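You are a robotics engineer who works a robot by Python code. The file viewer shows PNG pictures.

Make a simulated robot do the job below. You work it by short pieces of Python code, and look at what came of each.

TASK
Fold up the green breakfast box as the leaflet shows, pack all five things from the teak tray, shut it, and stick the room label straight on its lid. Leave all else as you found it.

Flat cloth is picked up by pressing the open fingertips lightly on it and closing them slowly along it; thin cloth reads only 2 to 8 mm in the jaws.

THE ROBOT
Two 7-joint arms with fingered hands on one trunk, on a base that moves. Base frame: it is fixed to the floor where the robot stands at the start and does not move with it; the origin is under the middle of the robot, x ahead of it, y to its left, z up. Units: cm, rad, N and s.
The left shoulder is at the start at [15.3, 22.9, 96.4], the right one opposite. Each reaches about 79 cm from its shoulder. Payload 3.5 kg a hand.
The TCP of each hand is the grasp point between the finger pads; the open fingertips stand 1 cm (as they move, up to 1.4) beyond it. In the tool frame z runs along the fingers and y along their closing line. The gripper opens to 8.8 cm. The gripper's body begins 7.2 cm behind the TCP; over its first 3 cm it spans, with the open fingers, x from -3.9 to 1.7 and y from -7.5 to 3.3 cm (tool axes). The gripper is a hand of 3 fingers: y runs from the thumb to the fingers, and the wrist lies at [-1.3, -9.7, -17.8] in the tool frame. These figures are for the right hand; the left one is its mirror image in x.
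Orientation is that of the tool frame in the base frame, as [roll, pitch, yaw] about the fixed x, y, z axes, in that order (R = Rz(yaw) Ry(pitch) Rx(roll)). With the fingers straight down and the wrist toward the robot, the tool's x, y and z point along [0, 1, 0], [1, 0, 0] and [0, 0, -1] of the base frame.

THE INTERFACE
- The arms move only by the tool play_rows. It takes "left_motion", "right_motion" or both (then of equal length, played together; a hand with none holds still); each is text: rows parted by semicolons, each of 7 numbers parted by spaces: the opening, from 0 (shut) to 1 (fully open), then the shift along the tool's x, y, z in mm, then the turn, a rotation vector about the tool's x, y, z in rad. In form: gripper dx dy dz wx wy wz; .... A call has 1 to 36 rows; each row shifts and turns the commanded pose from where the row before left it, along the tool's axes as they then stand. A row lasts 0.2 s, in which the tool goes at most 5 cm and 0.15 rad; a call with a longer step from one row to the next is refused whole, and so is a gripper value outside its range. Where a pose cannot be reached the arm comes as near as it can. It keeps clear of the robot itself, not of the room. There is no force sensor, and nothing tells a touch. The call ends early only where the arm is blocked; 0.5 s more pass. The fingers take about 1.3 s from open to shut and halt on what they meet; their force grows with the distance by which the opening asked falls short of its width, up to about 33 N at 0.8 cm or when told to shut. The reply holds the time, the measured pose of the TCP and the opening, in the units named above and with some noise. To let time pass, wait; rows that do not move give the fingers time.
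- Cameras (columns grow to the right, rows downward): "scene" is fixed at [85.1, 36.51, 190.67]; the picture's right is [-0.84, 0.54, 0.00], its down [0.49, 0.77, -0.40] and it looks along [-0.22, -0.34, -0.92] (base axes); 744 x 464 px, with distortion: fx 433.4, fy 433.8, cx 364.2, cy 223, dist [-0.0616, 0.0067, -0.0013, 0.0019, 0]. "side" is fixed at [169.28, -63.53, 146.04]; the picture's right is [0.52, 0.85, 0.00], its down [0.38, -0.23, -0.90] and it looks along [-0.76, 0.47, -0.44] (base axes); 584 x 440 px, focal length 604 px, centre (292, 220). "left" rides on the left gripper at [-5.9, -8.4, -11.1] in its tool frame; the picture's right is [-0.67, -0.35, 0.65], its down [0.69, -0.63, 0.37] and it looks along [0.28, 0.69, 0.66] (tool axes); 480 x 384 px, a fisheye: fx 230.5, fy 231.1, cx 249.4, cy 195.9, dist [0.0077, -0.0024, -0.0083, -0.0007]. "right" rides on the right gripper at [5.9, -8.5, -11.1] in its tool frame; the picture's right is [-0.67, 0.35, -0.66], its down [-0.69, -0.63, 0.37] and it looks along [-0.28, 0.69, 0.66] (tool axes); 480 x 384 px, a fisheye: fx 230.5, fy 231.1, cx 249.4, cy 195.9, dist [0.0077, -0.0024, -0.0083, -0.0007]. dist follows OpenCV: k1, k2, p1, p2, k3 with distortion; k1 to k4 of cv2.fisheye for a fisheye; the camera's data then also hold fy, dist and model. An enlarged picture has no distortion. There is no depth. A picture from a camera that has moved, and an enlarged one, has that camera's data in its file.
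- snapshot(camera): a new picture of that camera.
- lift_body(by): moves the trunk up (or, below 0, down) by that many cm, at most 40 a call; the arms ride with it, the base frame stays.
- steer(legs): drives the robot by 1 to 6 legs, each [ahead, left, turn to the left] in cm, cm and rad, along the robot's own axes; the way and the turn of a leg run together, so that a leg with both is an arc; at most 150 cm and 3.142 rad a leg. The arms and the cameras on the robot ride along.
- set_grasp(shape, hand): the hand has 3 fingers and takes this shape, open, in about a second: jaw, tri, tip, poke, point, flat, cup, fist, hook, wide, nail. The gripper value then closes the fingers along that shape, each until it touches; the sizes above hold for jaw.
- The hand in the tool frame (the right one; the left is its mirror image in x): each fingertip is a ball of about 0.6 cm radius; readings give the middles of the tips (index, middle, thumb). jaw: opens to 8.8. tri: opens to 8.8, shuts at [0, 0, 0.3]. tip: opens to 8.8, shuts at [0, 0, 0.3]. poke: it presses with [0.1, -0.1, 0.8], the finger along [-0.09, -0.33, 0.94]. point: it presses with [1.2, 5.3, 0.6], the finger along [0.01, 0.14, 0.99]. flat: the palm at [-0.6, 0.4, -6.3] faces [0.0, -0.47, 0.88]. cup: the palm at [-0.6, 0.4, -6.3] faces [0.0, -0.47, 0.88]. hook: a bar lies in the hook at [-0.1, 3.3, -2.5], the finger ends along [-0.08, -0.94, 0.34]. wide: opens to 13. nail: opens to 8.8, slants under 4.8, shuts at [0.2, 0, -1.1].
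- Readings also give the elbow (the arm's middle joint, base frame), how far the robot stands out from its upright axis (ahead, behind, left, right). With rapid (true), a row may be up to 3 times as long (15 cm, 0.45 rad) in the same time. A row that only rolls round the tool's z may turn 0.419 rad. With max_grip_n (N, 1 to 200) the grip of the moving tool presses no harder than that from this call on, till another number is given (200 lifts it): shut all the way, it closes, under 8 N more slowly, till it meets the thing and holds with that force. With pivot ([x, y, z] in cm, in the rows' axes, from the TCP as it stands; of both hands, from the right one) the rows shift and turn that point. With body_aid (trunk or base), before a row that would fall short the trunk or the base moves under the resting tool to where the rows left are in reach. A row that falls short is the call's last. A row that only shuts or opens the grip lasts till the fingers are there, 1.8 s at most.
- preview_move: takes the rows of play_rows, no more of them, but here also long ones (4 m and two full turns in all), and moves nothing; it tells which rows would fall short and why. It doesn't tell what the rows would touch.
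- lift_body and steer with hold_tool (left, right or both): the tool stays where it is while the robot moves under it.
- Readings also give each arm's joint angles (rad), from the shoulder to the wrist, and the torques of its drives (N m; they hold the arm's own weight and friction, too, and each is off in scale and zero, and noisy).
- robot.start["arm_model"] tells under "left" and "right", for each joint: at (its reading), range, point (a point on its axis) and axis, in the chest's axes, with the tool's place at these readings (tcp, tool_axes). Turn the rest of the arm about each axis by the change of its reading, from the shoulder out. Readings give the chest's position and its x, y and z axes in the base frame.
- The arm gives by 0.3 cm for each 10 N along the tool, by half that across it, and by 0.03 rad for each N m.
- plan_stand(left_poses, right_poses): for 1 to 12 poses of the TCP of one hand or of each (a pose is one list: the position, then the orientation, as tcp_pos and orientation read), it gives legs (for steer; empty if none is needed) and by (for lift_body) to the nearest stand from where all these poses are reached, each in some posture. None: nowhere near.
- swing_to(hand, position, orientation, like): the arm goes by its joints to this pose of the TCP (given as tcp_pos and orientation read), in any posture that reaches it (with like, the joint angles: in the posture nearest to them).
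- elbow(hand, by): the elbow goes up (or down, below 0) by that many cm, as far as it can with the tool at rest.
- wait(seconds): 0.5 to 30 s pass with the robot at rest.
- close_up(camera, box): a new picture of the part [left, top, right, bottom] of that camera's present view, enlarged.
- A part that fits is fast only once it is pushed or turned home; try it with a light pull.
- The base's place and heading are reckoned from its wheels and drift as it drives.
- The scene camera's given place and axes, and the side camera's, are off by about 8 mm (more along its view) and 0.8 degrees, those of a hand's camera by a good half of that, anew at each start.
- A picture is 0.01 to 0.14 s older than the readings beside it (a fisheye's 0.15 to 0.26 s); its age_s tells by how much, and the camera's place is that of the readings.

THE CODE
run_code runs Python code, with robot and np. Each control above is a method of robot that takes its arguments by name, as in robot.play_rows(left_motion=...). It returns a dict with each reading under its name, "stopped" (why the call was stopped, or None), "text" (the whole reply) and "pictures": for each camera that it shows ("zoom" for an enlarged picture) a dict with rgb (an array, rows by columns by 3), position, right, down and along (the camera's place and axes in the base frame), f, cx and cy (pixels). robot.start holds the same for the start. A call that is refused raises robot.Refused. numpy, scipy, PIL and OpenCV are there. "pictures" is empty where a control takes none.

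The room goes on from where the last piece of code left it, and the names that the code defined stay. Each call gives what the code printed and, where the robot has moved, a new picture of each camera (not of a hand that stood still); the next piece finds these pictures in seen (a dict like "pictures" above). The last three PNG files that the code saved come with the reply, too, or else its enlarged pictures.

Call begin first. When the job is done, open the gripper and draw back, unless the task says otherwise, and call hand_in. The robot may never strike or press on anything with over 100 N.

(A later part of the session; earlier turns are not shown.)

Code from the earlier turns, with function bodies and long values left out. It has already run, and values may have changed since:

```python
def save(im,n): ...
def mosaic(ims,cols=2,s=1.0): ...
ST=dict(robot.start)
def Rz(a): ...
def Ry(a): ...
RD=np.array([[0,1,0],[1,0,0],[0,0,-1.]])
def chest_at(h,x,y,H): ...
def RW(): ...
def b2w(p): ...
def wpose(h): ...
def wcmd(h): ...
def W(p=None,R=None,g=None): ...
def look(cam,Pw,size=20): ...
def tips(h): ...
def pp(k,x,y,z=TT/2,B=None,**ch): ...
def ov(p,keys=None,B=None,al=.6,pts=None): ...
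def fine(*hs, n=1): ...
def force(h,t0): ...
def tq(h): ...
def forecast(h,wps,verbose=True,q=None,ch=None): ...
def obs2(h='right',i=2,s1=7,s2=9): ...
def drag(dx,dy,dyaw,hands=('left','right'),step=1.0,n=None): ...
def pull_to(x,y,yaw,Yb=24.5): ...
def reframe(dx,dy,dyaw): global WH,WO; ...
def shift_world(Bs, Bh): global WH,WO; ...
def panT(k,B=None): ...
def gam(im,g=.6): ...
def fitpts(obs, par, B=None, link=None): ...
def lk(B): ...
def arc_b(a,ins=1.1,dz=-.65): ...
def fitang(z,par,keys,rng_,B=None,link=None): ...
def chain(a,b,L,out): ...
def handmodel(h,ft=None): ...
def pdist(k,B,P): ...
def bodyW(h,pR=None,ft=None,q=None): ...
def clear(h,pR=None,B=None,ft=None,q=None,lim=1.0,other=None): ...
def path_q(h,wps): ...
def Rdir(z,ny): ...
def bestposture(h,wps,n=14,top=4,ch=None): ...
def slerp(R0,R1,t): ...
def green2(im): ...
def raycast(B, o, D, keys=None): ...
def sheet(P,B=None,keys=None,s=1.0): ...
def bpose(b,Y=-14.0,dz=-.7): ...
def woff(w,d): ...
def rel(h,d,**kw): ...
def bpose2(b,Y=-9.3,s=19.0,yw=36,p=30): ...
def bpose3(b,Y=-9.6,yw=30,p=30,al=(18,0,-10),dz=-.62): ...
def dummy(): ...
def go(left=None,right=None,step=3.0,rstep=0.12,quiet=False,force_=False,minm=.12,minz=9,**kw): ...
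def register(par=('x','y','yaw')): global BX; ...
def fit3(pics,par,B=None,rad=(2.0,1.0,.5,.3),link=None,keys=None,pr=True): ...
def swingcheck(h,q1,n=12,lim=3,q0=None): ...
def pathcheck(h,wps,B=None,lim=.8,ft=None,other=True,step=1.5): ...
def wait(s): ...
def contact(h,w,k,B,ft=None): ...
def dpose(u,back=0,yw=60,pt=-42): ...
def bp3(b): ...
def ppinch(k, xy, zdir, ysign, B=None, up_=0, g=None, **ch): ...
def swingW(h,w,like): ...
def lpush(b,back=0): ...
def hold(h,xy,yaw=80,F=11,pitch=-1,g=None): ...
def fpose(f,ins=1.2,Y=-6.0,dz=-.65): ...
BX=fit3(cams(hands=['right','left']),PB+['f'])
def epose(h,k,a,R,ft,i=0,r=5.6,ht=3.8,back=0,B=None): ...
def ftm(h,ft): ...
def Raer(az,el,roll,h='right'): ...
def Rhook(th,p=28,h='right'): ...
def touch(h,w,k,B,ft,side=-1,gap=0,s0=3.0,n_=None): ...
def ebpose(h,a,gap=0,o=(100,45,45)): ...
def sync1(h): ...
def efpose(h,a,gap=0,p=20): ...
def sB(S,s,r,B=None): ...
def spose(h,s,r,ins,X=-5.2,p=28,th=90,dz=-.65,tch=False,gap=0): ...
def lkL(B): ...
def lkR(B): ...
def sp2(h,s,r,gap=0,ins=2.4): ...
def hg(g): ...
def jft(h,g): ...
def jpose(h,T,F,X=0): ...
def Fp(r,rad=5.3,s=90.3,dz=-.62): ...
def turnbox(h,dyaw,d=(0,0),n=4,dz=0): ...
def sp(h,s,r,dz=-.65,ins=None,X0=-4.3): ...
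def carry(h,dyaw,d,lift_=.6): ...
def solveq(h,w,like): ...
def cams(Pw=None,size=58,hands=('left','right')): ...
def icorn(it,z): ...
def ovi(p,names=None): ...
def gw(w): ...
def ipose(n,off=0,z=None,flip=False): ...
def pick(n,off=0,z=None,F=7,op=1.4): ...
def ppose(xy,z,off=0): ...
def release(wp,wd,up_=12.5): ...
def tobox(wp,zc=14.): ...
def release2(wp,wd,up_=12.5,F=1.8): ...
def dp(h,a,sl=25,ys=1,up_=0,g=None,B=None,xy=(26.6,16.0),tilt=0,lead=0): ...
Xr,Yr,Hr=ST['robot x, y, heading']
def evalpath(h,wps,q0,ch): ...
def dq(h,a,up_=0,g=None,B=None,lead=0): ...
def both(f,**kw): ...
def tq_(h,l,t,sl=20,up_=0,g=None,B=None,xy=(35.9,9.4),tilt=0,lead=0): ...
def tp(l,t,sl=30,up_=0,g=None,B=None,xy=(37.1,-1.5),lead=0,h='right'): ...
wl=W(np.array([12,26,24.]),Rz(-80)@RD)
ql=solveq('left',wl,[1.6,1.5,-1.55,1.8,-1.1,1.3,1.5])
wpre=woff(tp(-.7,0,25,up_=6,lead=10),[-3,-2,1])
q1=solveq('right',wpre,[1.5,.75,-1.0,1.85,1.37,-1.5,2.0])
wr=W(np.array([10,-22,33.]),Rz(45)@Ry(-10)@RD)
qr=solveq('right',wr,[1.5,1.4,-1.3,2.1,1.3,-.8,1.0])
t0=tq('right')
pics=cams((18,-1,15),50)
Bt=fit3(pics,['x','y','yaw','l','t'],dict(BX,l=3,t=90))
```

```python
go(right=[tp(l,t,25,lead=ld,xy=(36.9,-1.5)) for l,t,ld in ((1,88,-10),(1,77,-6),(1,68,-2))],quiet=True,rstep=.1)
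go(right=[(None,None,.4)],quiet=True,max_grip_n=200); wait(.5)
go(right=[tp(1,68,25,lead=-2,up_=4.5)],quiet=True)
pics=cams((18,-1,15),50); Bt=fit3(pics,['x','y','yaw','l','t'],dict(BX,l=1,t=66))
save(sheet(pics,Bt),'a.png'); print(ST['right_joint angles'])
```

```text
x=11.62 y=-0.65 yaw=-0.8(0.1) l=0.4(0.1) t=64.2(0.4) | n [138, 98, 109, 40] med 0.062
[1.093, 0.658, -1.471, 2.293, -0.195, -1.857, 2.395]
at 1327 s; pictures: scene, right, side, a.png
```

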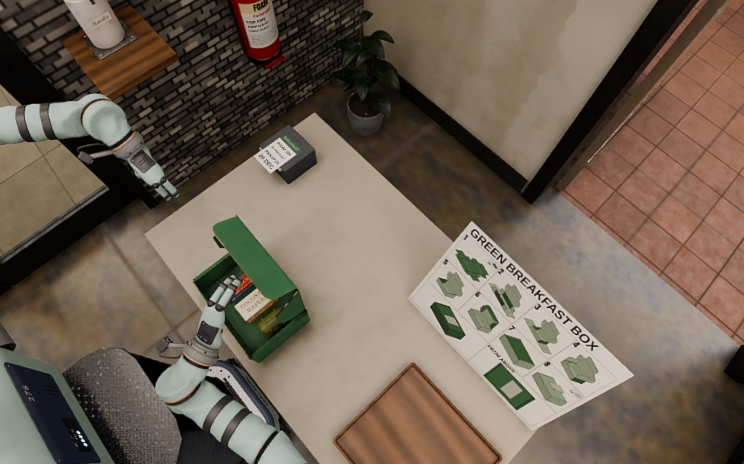

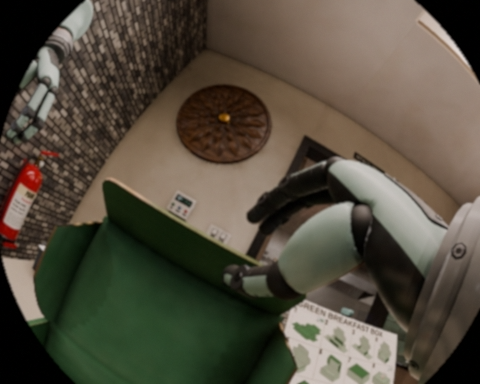

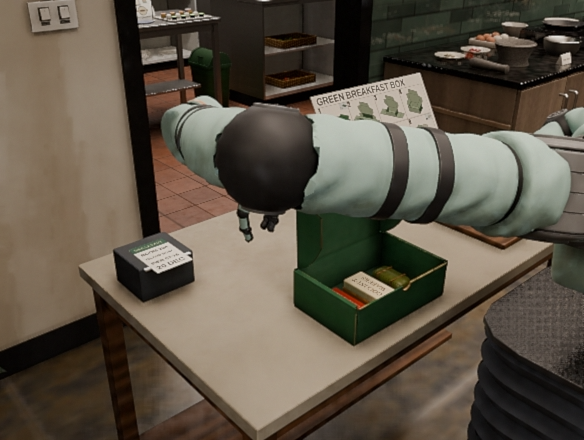

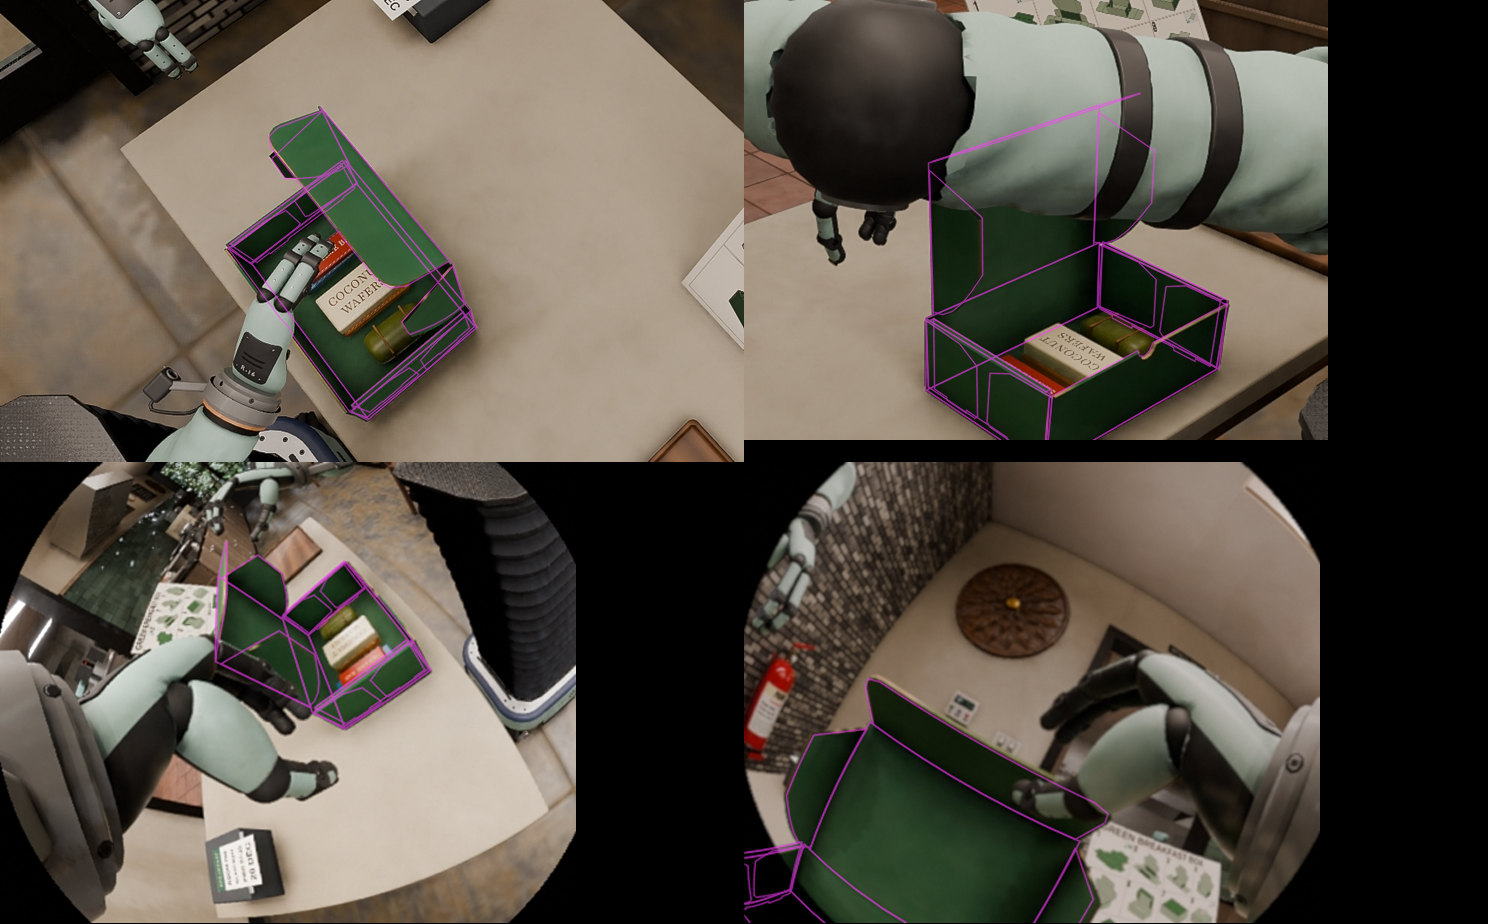

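```python
BX.update(Bt)
def LB(L,t,b=89.,B=None): return dict(B or BX,b=b,l=L-(b-90),t=t)
def xz(T3,phi,d,h='right'):
    Rb=Rz(BX['yaw']); y=Rb@[np.cos(np.radians(phi)),0,np.sin(np.radians(phi))]; x=Rb@[0,1.,0]; z=np.cross(x,y)
    g=float(np.clip((d/2-.66)/4.25,0,1)); return W(T3+y*(d/2+.04)-.2*z,np.c_[x,y,z],g)
YT=1.5
def Tpt(L,t,r=4.7,gap=0,b=89.): return pp('t',31.18+r,YT,-.62-gap,B=LB(L,t,b))
def Fpt(L,d=4.0,gap=0,b=89.): return pp('l',31.18-d,YT,-.62-gap,B=LB(L,0,b))
v=Fpt(68)-Tpt(68,108); print(np.linalg.norm(v),np.degrees(np.arctan2(v[2],v[0])))
PHI,DD=np.degrees(np.arctan2(v[2],v[0])),np.linalg.norm(v)+.3
CL=[(-2.5,64),(0,75),(6,85),(15,90),(28,92),(40,96),(50,103),(56,108),(62,108),(68,108)]
wps=[xz(Tpt(-2.5,64,gap=2.5),PHI+10,DD)]+[xz(Tpt(L,t),PHI+np.interp(L,[0,50],[10,0]),DD) for L,t in CL]
for (L,t),w in zip(CL,wps[1:]): print(L,t,b2w(w[0]),clear('right',w,LB(L,t),jft('right',w[2]),None,.8),pp('t',38.45,0,0,B=dict(LB(L,t),x=0,y=0,yaw=0)))
for hh in (23,14):
    print(hh); rs_=bestposture('right',wps,top=3,ch=chest_at(hh,Xr,Yr,Hr))
def stop_pose(Y=5.5,z=6.3,lean=15,g=.7,b=88):
    R_=Rz(BX['yaw'])@Ry(lean)@Rz(-90)@RD; ft=jft('left',g); P=pp('b',7.91+z,Y,-.62,B=dict(BX,b=b))
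    w=W(P-R_@[0,0,.25],R_,g); return touch('left',w,'b',LB(40,96,b),ft,s0=3)
for lean in (10,20):
    w=stop_pose(lean=lean); print(lean,b2w(w[0]),[clear('left',w,LB(L,92),jft('left',.7),None,.8) for L in (0,15,28)])
    for hh in (23,14): print(hh); bestposture('left',[woff(w,[2,6,8]),w],top=2,ch=chest_at(hh,Xr,Yr,Hr))
dummy()
```

```text
6.304203825021494 37.156413555131635
-2.5 64 [18.7   0.76 28.82] {'thb-t': 0.1, 'thbtip-t': -0.0} [ 2.38  0.   26.91]
0 75 [17.46  0.77 27.87] {'thb-t': 0.4, 'thbtip-t': 0.0} [ 1.05  0.   25.35]
6 85 [15.53  0.8  26.46] {'thbtip-t': 0.0} [-0.85  0.   23.26]
15 90 [13.2   0.83 24.79] {'thbtip-t': 0.0} [-3.01  0.   21.06]
28 92 [10.34  0.87 22.19] {'thbtip-t': 0.1} [-5.58  0.   18.01]
40 96 [ 8.4   0.9  19.13] {'thbtip-t': 0.1} [-7.04  0.   14.58]
50 103 [ 7.58  0.91 16.15] {'thbtip-t': 0.1} [-7.22  0.   11.4 ]
56 108 [ 7.39  0.91 14.39] {'thbtip-t': 0.1} [-6.9   0.    9.58]
62 108 [ 7.02  0.92 12.82] {'idxtip-l': 0.6, 'midtip-l': 0.6, 'thbtip-t': 0.1} [-7.  0.  8.]
68 108 [ 6.81  0.92 11.21] {'thbtip-f': 0.7, 'idxtip-l': 0.3, 'midtip-l': 0.3, 'thbtip-t': 0.1} [-6.93  0.    6.43]
23
  start [ 1.31  0.32 -1.17  1.83  0.54 -2.15  2.18] end [ 0.88  0.18 -1.47  1.87  0.36 -2.34  2.45] margin 0.41 elbowZ 20 sv 12.4
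  start [ 1.06  0.16 -0.93  1.83  0.2  -1.99  1.79] end [ 0.64  0.13 -1.3   1.87 -0.02 -2.08  2.06] margin 0.49 elbowZ 15 sv 14.9
  start [ 1.61  0.4  -1.47  1.84  0.86 -2.18  2.55] end [ 1.15  0.18 -1.67  1.87  0.81 -2.55  2.9 ] margin 0.10 elbowZ 26 sv 8.2
14
  start [ 2.75  0.37 -2.11  1.98 -2.73  1.62 -1.19] end [ 2.57 -0.1  -2.06  2.13 -2.74  1.95 -0.83] margin 0.11 elbowZ 46 sv 12.7
  start [ 2.17  0.53 -1.54  1.99  2.86  2.24 -2.  ] end [ 2.1   0.1  -1.87  2.15  2.7   2.69 -1.69] margin 0.01 elbowZ 38 sv 12.5
  start [ 1.92  0.5  -1.3   1.99  2.51  2.44 -2.39] end [ 1.99  0.13 -1.81  2.15  2.3   3.01 -2.1 ] margin -0.15 elbowZ 35 sv 9.4
10 [21.02  4.73  6.6 ] [{'idx-b': 0.1, 'idxtip-b': 0.1, 'thb-b': 0.6, 'thbtip-b': 0.6, 'idx-l': 0.1, 'thb-l': 0.4, 'palm-l': 0.4, 'flange-l': 0.8, 'flange-dL': 0.8}, {'idx-b': 0.1, 'idxtip-b': 0.1, 'thb-b': 0.6, 'thbtip-b': 0.6, 'idx-l': 0.1, 'thb-l': 0.6}, {'idx-b': 0.1, 'idxtip-b': 0.1, 'thb-b': 0.6, 'thbtip-b': 0.6, 'idx-l': 0.1, 'thb-l': 0.6}]
23
  start [ 1.4   0.71 -1.44  0.84 -1.24  1.53  1.39] end [ 1.29  0.56 -1.43  0.83 -1.25  1.33  1.48] margin 0.79 elbowZ 34 sv 5.3
  start [ 1.21  0.63 -0.88  0.84 -1.84  1.78  1.4 ] end [ 1.1   0.47 -0.88  0.82 -1.88  1.59  1.49] margin 0.79 elbowZ 29 sv 5.8
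14
  start [ 1.68  1.02 -1.43  1.28 -1.21  1.5   1.65] end [ 1.56  0.9  -1.44  1.36 -1.23  1.24  1.82] margin 1.13 elbowZ 30 sv 8.4
  start [ 1.52  0.98 -1.14  1.28 -1.46  1.63  1.69] end [ 1.4   0.86 -1.16  1.36 -1.51  1.41  1.86] margin 1.15 elbowZ 26 sv 8.5
20 [21.07  4.72  6.59] [{'idx-b': 0.4, 'idxtip-b': 0.1, 'thbtip-b': 0.6, 'idx-l': 0.4}, {'idx-b': 0.4, 'idxtip-b': 0.1, 'thbtip-b': 0.6, 'idx-l': 0.4}, {'idx-b': 0.4, 'idxtip-b': 0.1, 'thbtip-b': 0.6, 'idx-l': 0.4}]
23
  start [1.42 0.21 1.32 0.19 1.91 2.3  0.75] end [1.33 0.09 1.41 0.15 2.01 1.99 0.94] margin 0.11 elbowZ 32 sv 0.0
  start [1.39 0.23 0.89 0.19 2.34 2.31 0.79] end [1.31 0.1  1.   0.14 2.41 2.   0.97] margin 0.11 elbowZ 33 sv 0.0
14
  start [ 1.66  0.91 -1.42  1.06 -1.24  1.75  1.55] end [ 1.54  0.79 -1.4   1.15 -1.24  1.49  1.72] margin 1.03 elbowZ 29 sv 6.9
  start [ 1.53  0.87 -1.13  1.06 -1.52  1.88  1.59] end [ 1.4   0.75 -1.11  1.15 -1.54  1.64  1.75] margin 0.98 elbowZ 25 sv 7.0
at 1327 s; pictures: a.png
```

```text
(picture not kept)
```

```python
def stop_pose(Y=3.8,z=6.2,lean=13,g=.7,b=87,yw=0,gap=.12):
    R_=Rz(BX['yaw']+yw)@Ry(lean)@Rz(-90)@RD; ft=jft('left',g); P=pp('b',7.91+z,Y,-.62,B=dict(BX,b=b))
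    w=W(P-R_@[0,0,.25],R_,g); return touch('left',w,'b',dict(BX,b=b),ft,s0=3,gap=gap)
for yw in (-5,-3,0,3,5): print(yw,clear('left',stop_pose(yw=yw),BX,jft('left',.7),None,.9))
ws=stop_pose(yw=4)
pl=[W(np.array([24,24,18.]),RW().T@ws[1],.7),woff(ws,[2.5,12,3]),woff(ws,[2.5,0,1]),woff(ws,[1,0,0])]
forecast('left',pl+[ws]); pathcheck('left',pl,lim=1.5,ft=jft('left',.7))
c=wcmd('right'); pr_=[W(c[0]+[0,0,4],c[1],wps[0][2]),woff(wps[0],[-2,0,3]),wps[0]]
forecast('right',pr_+wps[1:]); pathcheck('right',pr_,lim=2,ft=jft('right',wps[0][2]))
dummy()
```

```text
-5 {'idx-b': 0.1, 'idxtip-b': 0.1, 'idx-l': 0.1, 'palm-l': 0.7, 'cam-l': 0.1, 'cam-dL': -0.2}
-3 {'idx-b': 0.1, 'idxtip-b': 0.1, 'idx-l': 0.1, 'thb-l': 0.8, 'palm-l': 0.6, 'cam-l': -0.3, 'cam-dL': -0.3}
0 {'idx-b': 0.2, 'idxtip-b': 0.1, 'thb-b': 0.6, 'thbtip-b': 0.6, 'idx-l': 0.2, 'thb-l': 0.4, 'palm-l': 0.5, 'flange-l': 0.9, 'wrist-l': 0.9, 'cam-l': -0.7, 'cam-dL': -0.6}
3 {'idx-b': 0.2, 'idxtip-b': 0.1, 'thb-b': 0.3, 'thbtip-b': 0.2, 'idx-l': 0.2, 'thb-l': 0.1, 'palm-l': 0.5, 'flange-l': 0.4, 'wrist-l': 0.4, 'cam-l': -0.6, 'wrist-t': 0.6, 'flange-dL': 0.4, 'wrist-dL': 0.5, 'cam-dL': -0.7}
5 {'idx-b': 0.4, 'idxtip-b': 0.2, 'thb-b': 0.1, 'thbtip-b': 0.1, 'idx-l': 0.4, 'thb-l': -0.1, 'palm-l': 0.5, 'flange-l': 0.1, 'wrist-l': 0.1, 'cam-l': -0.5, 'wrist-t': 0.4, 'flange-dL': 0.2, 'wrist-dL': 0.3, 'cam-dL': -0.8}
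left {'margin': 0.55, 'joint': 4.0, 'row': 4.0, 'n': 17.0, 'elbowZ': 34.1, 'err': 0.17, 'sv': 3.2} end q [ 1.37  0.57 -1.57  0.88 -1.07  1.23  1.59] elbow [ 1.97 24.96 34.46]
left rows 30 {'cam-l': (-0.6, 29), 'cam-dL': (-0.7, 27), 'fore-l': (-0.1, 29), 'cam-t': (1.4, 27), 'fore-t': (0.3, 29), 'fore-dL': (0.3, 29), 'idx-b': (1.2, 29), 'idxtip-b': (1.1, 29), 'thb-b': (1.1, 29), 'thbtip-b': (1.1, 29), 'idx-l': (1.2, 29), 'thb-l': (0.9, 29), 'palm-l': (1.4, 29), 'flange-l': (1.2, 29), 'wrist-l': (1.1, 29), 'wrist-t': (1.3, 29), 'flange-dL': (1.2, 29), 'wrist-dL': (1.2, 29)}
right {'margin': 0.16, 'joint': 4.0, 'row': 1.0, 'n': 22.0, 'elbowZ': 17.6, 'err': 0.0, 'sv': 11.2} end q [ 0.82  0.17 -1.42  1.9   0.26 -2.31  2.34] elbow [ -7.48 -28.48  17.63]
right rows 12 {}
at 1327 s; pictures: a.png
```

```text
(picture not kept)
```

```python
go(right=pr_,quiet=True); fine('right'); print(tips('right'),ST['right_joint angles'])
def cw(L,t,r=4.7,b=89.,gap=0): return xz(Tpt(L,t,r,gap,b),PHI+np.interp(L,[0,50],[10,0]),DD)
go(right=[cw(-2.5,64,b=87),cw(-1,72,b=87.5),cw(2,80,b=88),cw(8,86),cw(15,90)],quiet=True,step=1.2)
pics=cams((14,-1,12),46); Bt=fit3(pics,['x','y','yaw','b','l','t'],LB(15,90))
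save(sheet(pics,Bt),'a.png'); print(wpose('right')[0]-wcmd('right')[0])
```

```text
[[22.31  1.11 33.15]
 [22.21 -0.31 33.19]
 [17.74  0.6  28.23]] [1.227, 0.265, -1.075, 1.869, 0.447, -2.155, 2.051]
x=11.59 y=-0.69 yaw=-0.8(0.1) b=89.8(0.2) l=18.1(0.2) t=85.3(0.7) | n [131, 97, 152, 38] med 0.039
[-0.06 -0.12  0.18]
at 1332 s; pictures: scene, right, side, a.png
```

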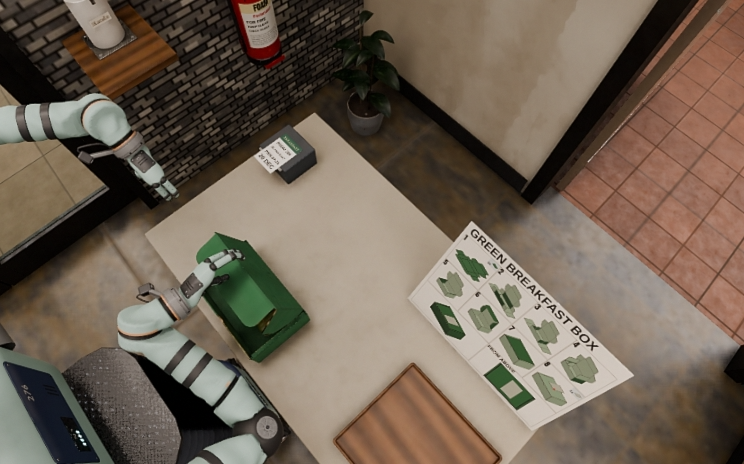

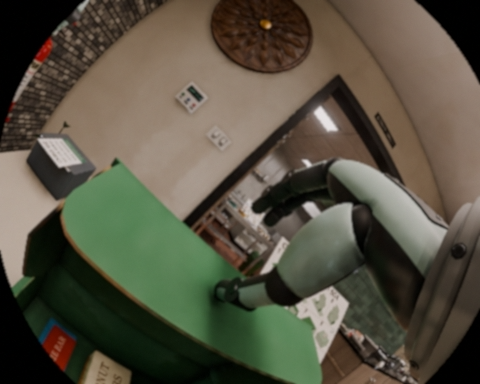

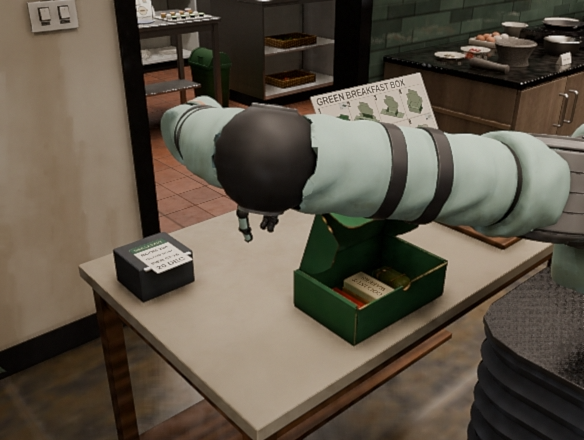

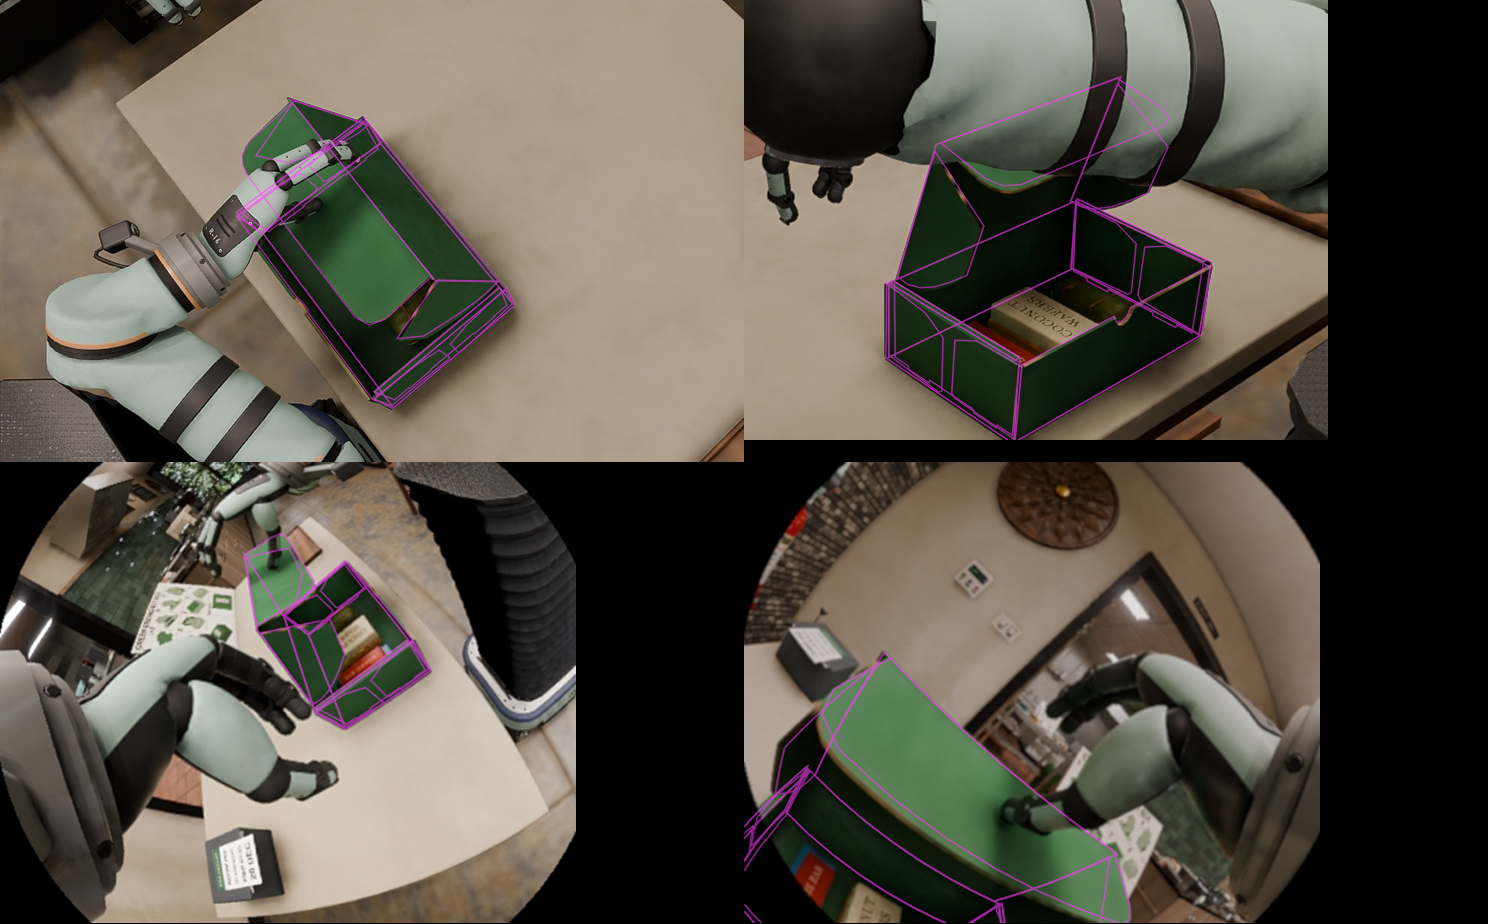

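```python
go(right=[cw(22,91),cw(29,92)],quiet=True,step=1.2)
pics=cams((14,-1,12),46); Bt=fit3(pics,['x','y','yaw','b','l','t'],LB(32,88))
BX.update({k:Bt[k] for k in ('x','y','yaw','b','l','t')})
Rt_,tt_=panT('t',Bt); print('thumb on tuck',(tips('right')[2]-tt_)@Rt_)
ws=stop_pose(yw=4,b=Bt['b'],lean=10,gap=.1)
pl=[W(np.array([24,24,18.]),RW().T@ws[1],.7),woff(ws,[2.5,12,3]),woff(ws,[2.5,0,1]),woff(ws,[1,0,0])]
forecast('left',pl+[ws]); pathcheck('left',pl+[ws],lim=1.2,ft=jft('left',.7))
zs=[look('side',pp('base',0,0,11),26),look('scene',pp('base',2,-6,11),26)]
save(mosaic([gam(zs[0]['rgb']),gam(zs[1]['rgb']),gam(ov(zs[0],['t','l','dL','dR','f'],Bt)),gam(ov(pics[3],['t','l','dL','dR','f'],Bt))],2,1.2),'a.png')
```

```text
x=11.60 y=-0.69 yaw=-0.7(0.1) b=91.1(0.2) l=30.4(0.3) t=90.2(1.0) | n [128, 96, 149, 44] med 0.054
thumb on tuck [34.97  1.27 -0.61]
left {'margin': 0.68, 'joint': 4.0, 'row': 4.0, 'n': 17.0, 'elbowZ': 34.8, 'err': 0.17, 'sv': 4.3} end q [ 1.37  0.63 -1.57  1.01 -1.09  1.12  1.67] elbow [ 1.71 26.66 35.09]
left rows 31 {'idxtip-b': (0.1, 30), 'thb-b': (0.2, 30), 'thbtip-b': (0.1, 30), 'thb-l': (0.2, 30), 'idx-b': (0.2, 30), 'idx-l': (0.2, 30), 'idxtip-l': (1.0, 30), 'thbtip-l': (1.0, 30), 'cam-l': (1.0, 30), 'cam-dL': (1.1, 30)}
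at 1333 s; pictures: scene, right, side, a.png
```

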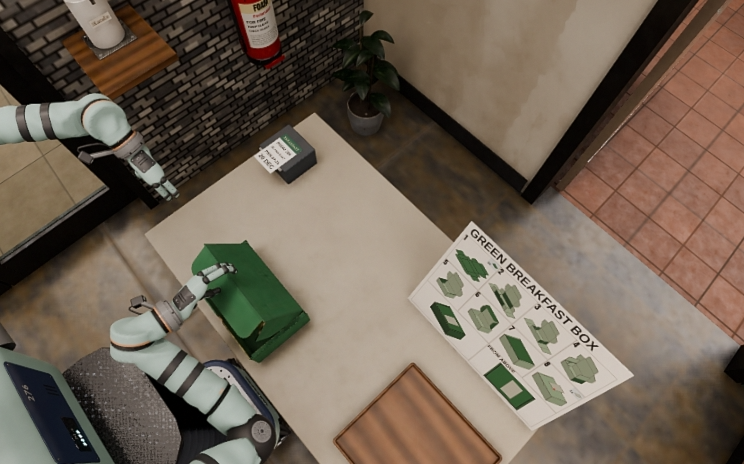

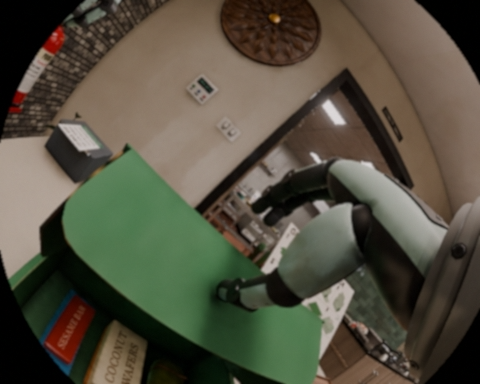

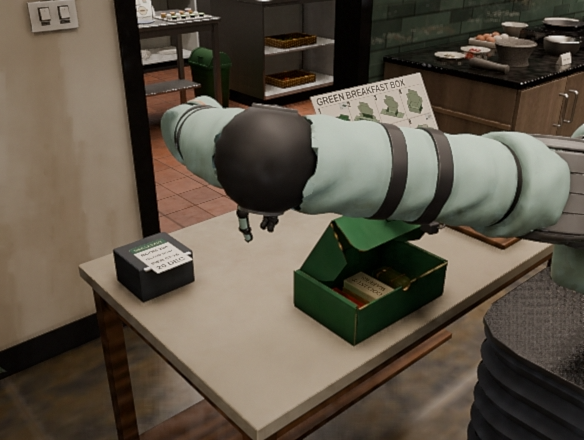

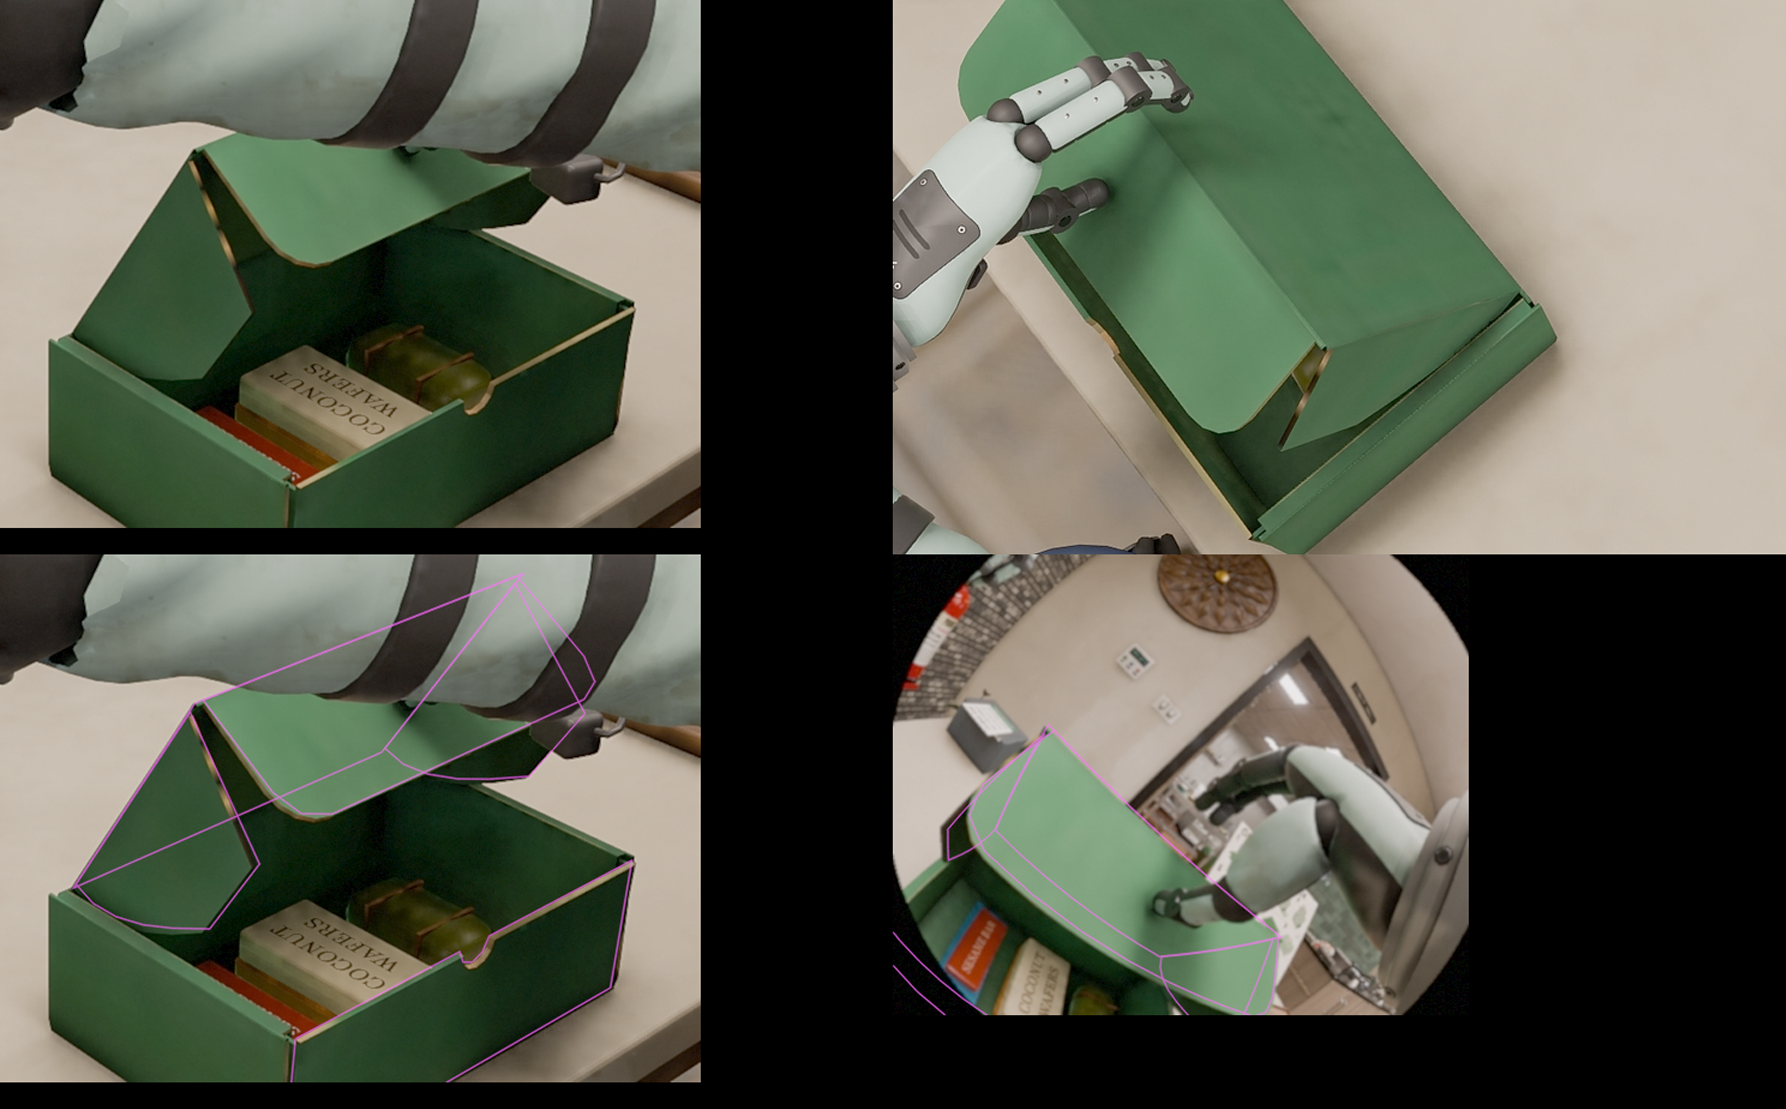

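```python
go(left=pl,quiet=True); fine('left'); go(left=[ws],quiet=True); print(tips('left'))
RR=3.7
v=Fpt(68,b=90.5)-Tpt(68,108,RR,b=90.5); PHI,DD=np.degrees(np.arctan2(v[2],v[0])),np.linalg.norm(v)+.4; print(PHI,DD)
ph0=37.16+np.interp(29,[0,50],[10,0])
def cw(L,t,r=RR,b=90.5,gap=0): return xz(Tpt(L,t,r,gap,b),np.interp(L,[31,50],[ph0,PHI]),DD)
for L,t in ((36,93),(42,97),(47,101),(55,107),(62,108),(68,108)): w=cw(L,t); print(L,clear('right',w,LB(L,t,90.5),jft('right',w[2]),None,.8))
go(right=[cw(36,93),cw(42,97),cw(47,101)],quiet=True,step=1.2)
pics=cams((14,-1,12),46); Bt=fit3(pics,['x','y','yaw','b','l','t'],LB(47,99,90.5))
Rt_,tt_=panT('t',Bt); print('thumb on tuck',(tips('right')[2]-tt_)@Rt_,wpose('right')[0]-wcmd('right')[0])
zs=[look('side',pp('base',0,0,10),26),look('scene',pp('base',0,-4,10),28)]
save(mosaic([gam(zs[0]['rgb']),gam(zs[1]['rgb']),gam(ov(zs[0],['t','l','dL','dR','f'],Bt)),gam(ov(pics[3],['t','l','dL','dR','f'],Bt)),],2,1.2),'a.png')
```

```text
[[20.05 -0.6   6.16]
 [21.62 -0.61  6.01]
 [20.28  6.78  6.32]]
29.559923906810027 6.096103970166822
36 {'thbtip-t': 0.1}
42 {'thbtip-t': 0.1}
47 {'thbtip-t': 0.1}
55 {'thbtip-t': 0.1}
62 {'idxtip-l': 0.7, 'midtip-l': 0.7, 'thbtip-t': 0.1}
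68 {'idxtip-l': 0.3, 'midtip-l': 0.3, 'thbtip-t': 0.1}
x=11.58 y=-0.62 yaw=-1.0(0.1) b=90.9(0.2) l=46.1(0.3) t=95.5(0.4) | n [117, 100, 48, 69] med 0.061
thumb on tuck [35.25  1.09 -0.45] [-0.14 -0.33  0.02]
at 1340 s; pictures: scene, right, left, side, a.png
```

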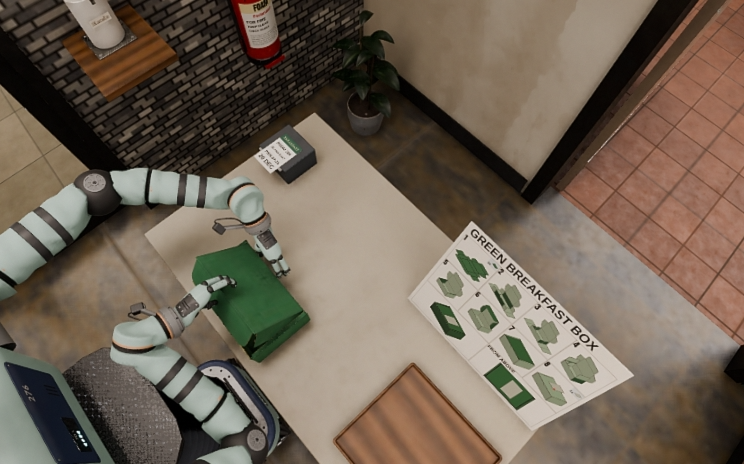

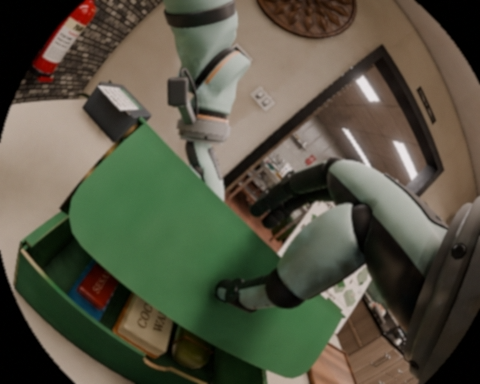

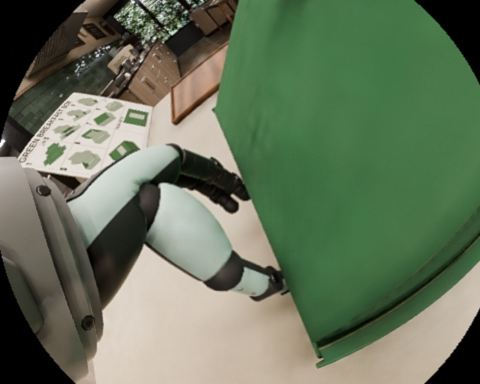

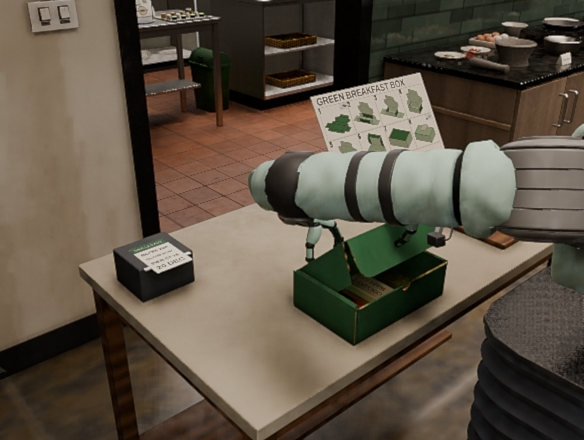

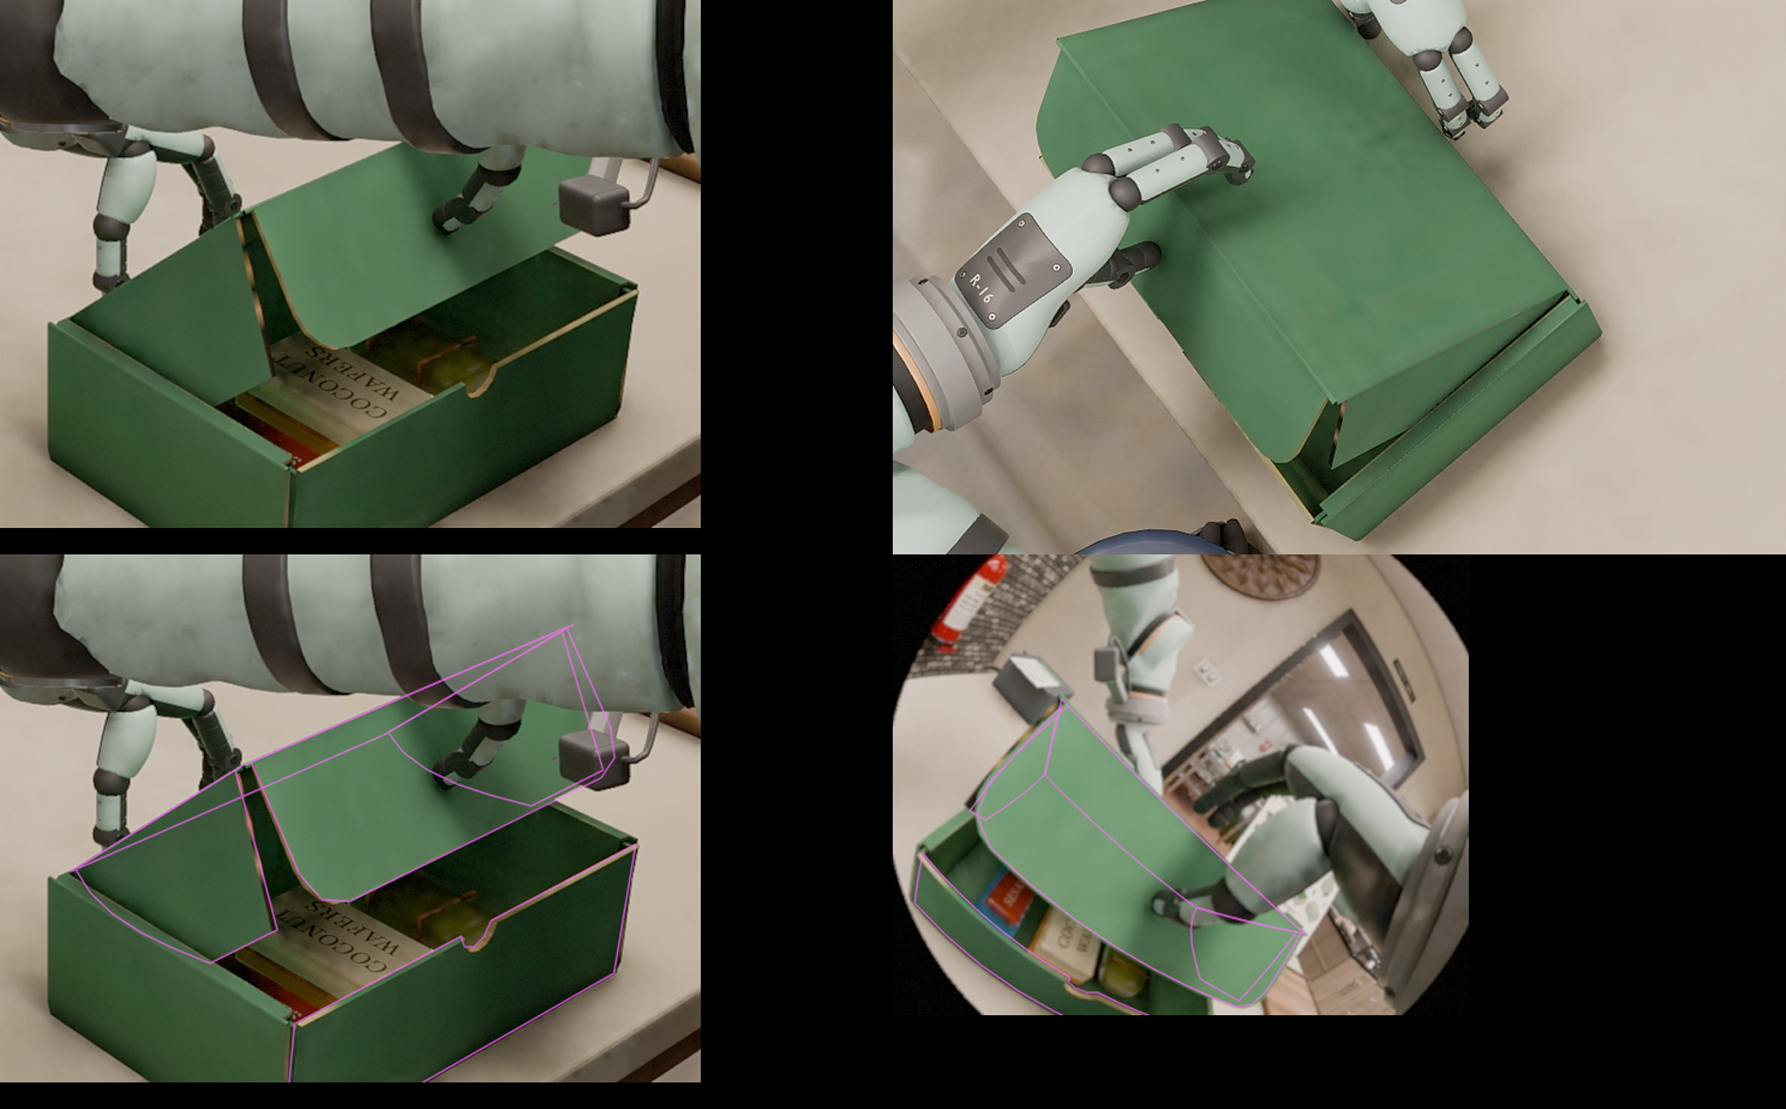

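```python
go(right=[cw(50,106),cw(53,111),cw(56,113)],quiet=True,step=1.0)
pics=cams((14,-1,12),46); Bt=fit3(pics,['x','y','yaw','b','l','t'],LB(56,107,90.5))
Rt_,tt_=panT('t',Bt); print('thumb on tuck',(tips('right')[2]-tt_)@Rt_,wpose('right')[0]-wcmd('right')[0],'tip',pp('t',38.45,0,0,B=dict(Bt,x=0,y=0,yaw=0)))
zs=[look('side',pp('base',-3,0,9),24),look('scene',pp('base',-3,-4,10),26)]
save(mosaic([gam(zs[0]['rgb']),gam(zs[1]['rgb']),gam(ov(zs[0],['t','l','dL','dR','f'],Bt)),gam(ov(pics[3],['t','l','dL','dR','f'],Bt)),],2,1.2),'a.png')
```

```text
x=11.73 y=-0.67 yaw=-0.8(0.1) b=90.5(0.2) l=54.6(0.3) t=105.1(0.8) | n [117, 102, 47, 70] med 0.055
thumb on tuck [35.27  1.17 -0.35] [-0.1  -0.18  0.07] tip [-7.43  0.    9.93]
at 1341 s; pictures: scene, right, side, a.png
```

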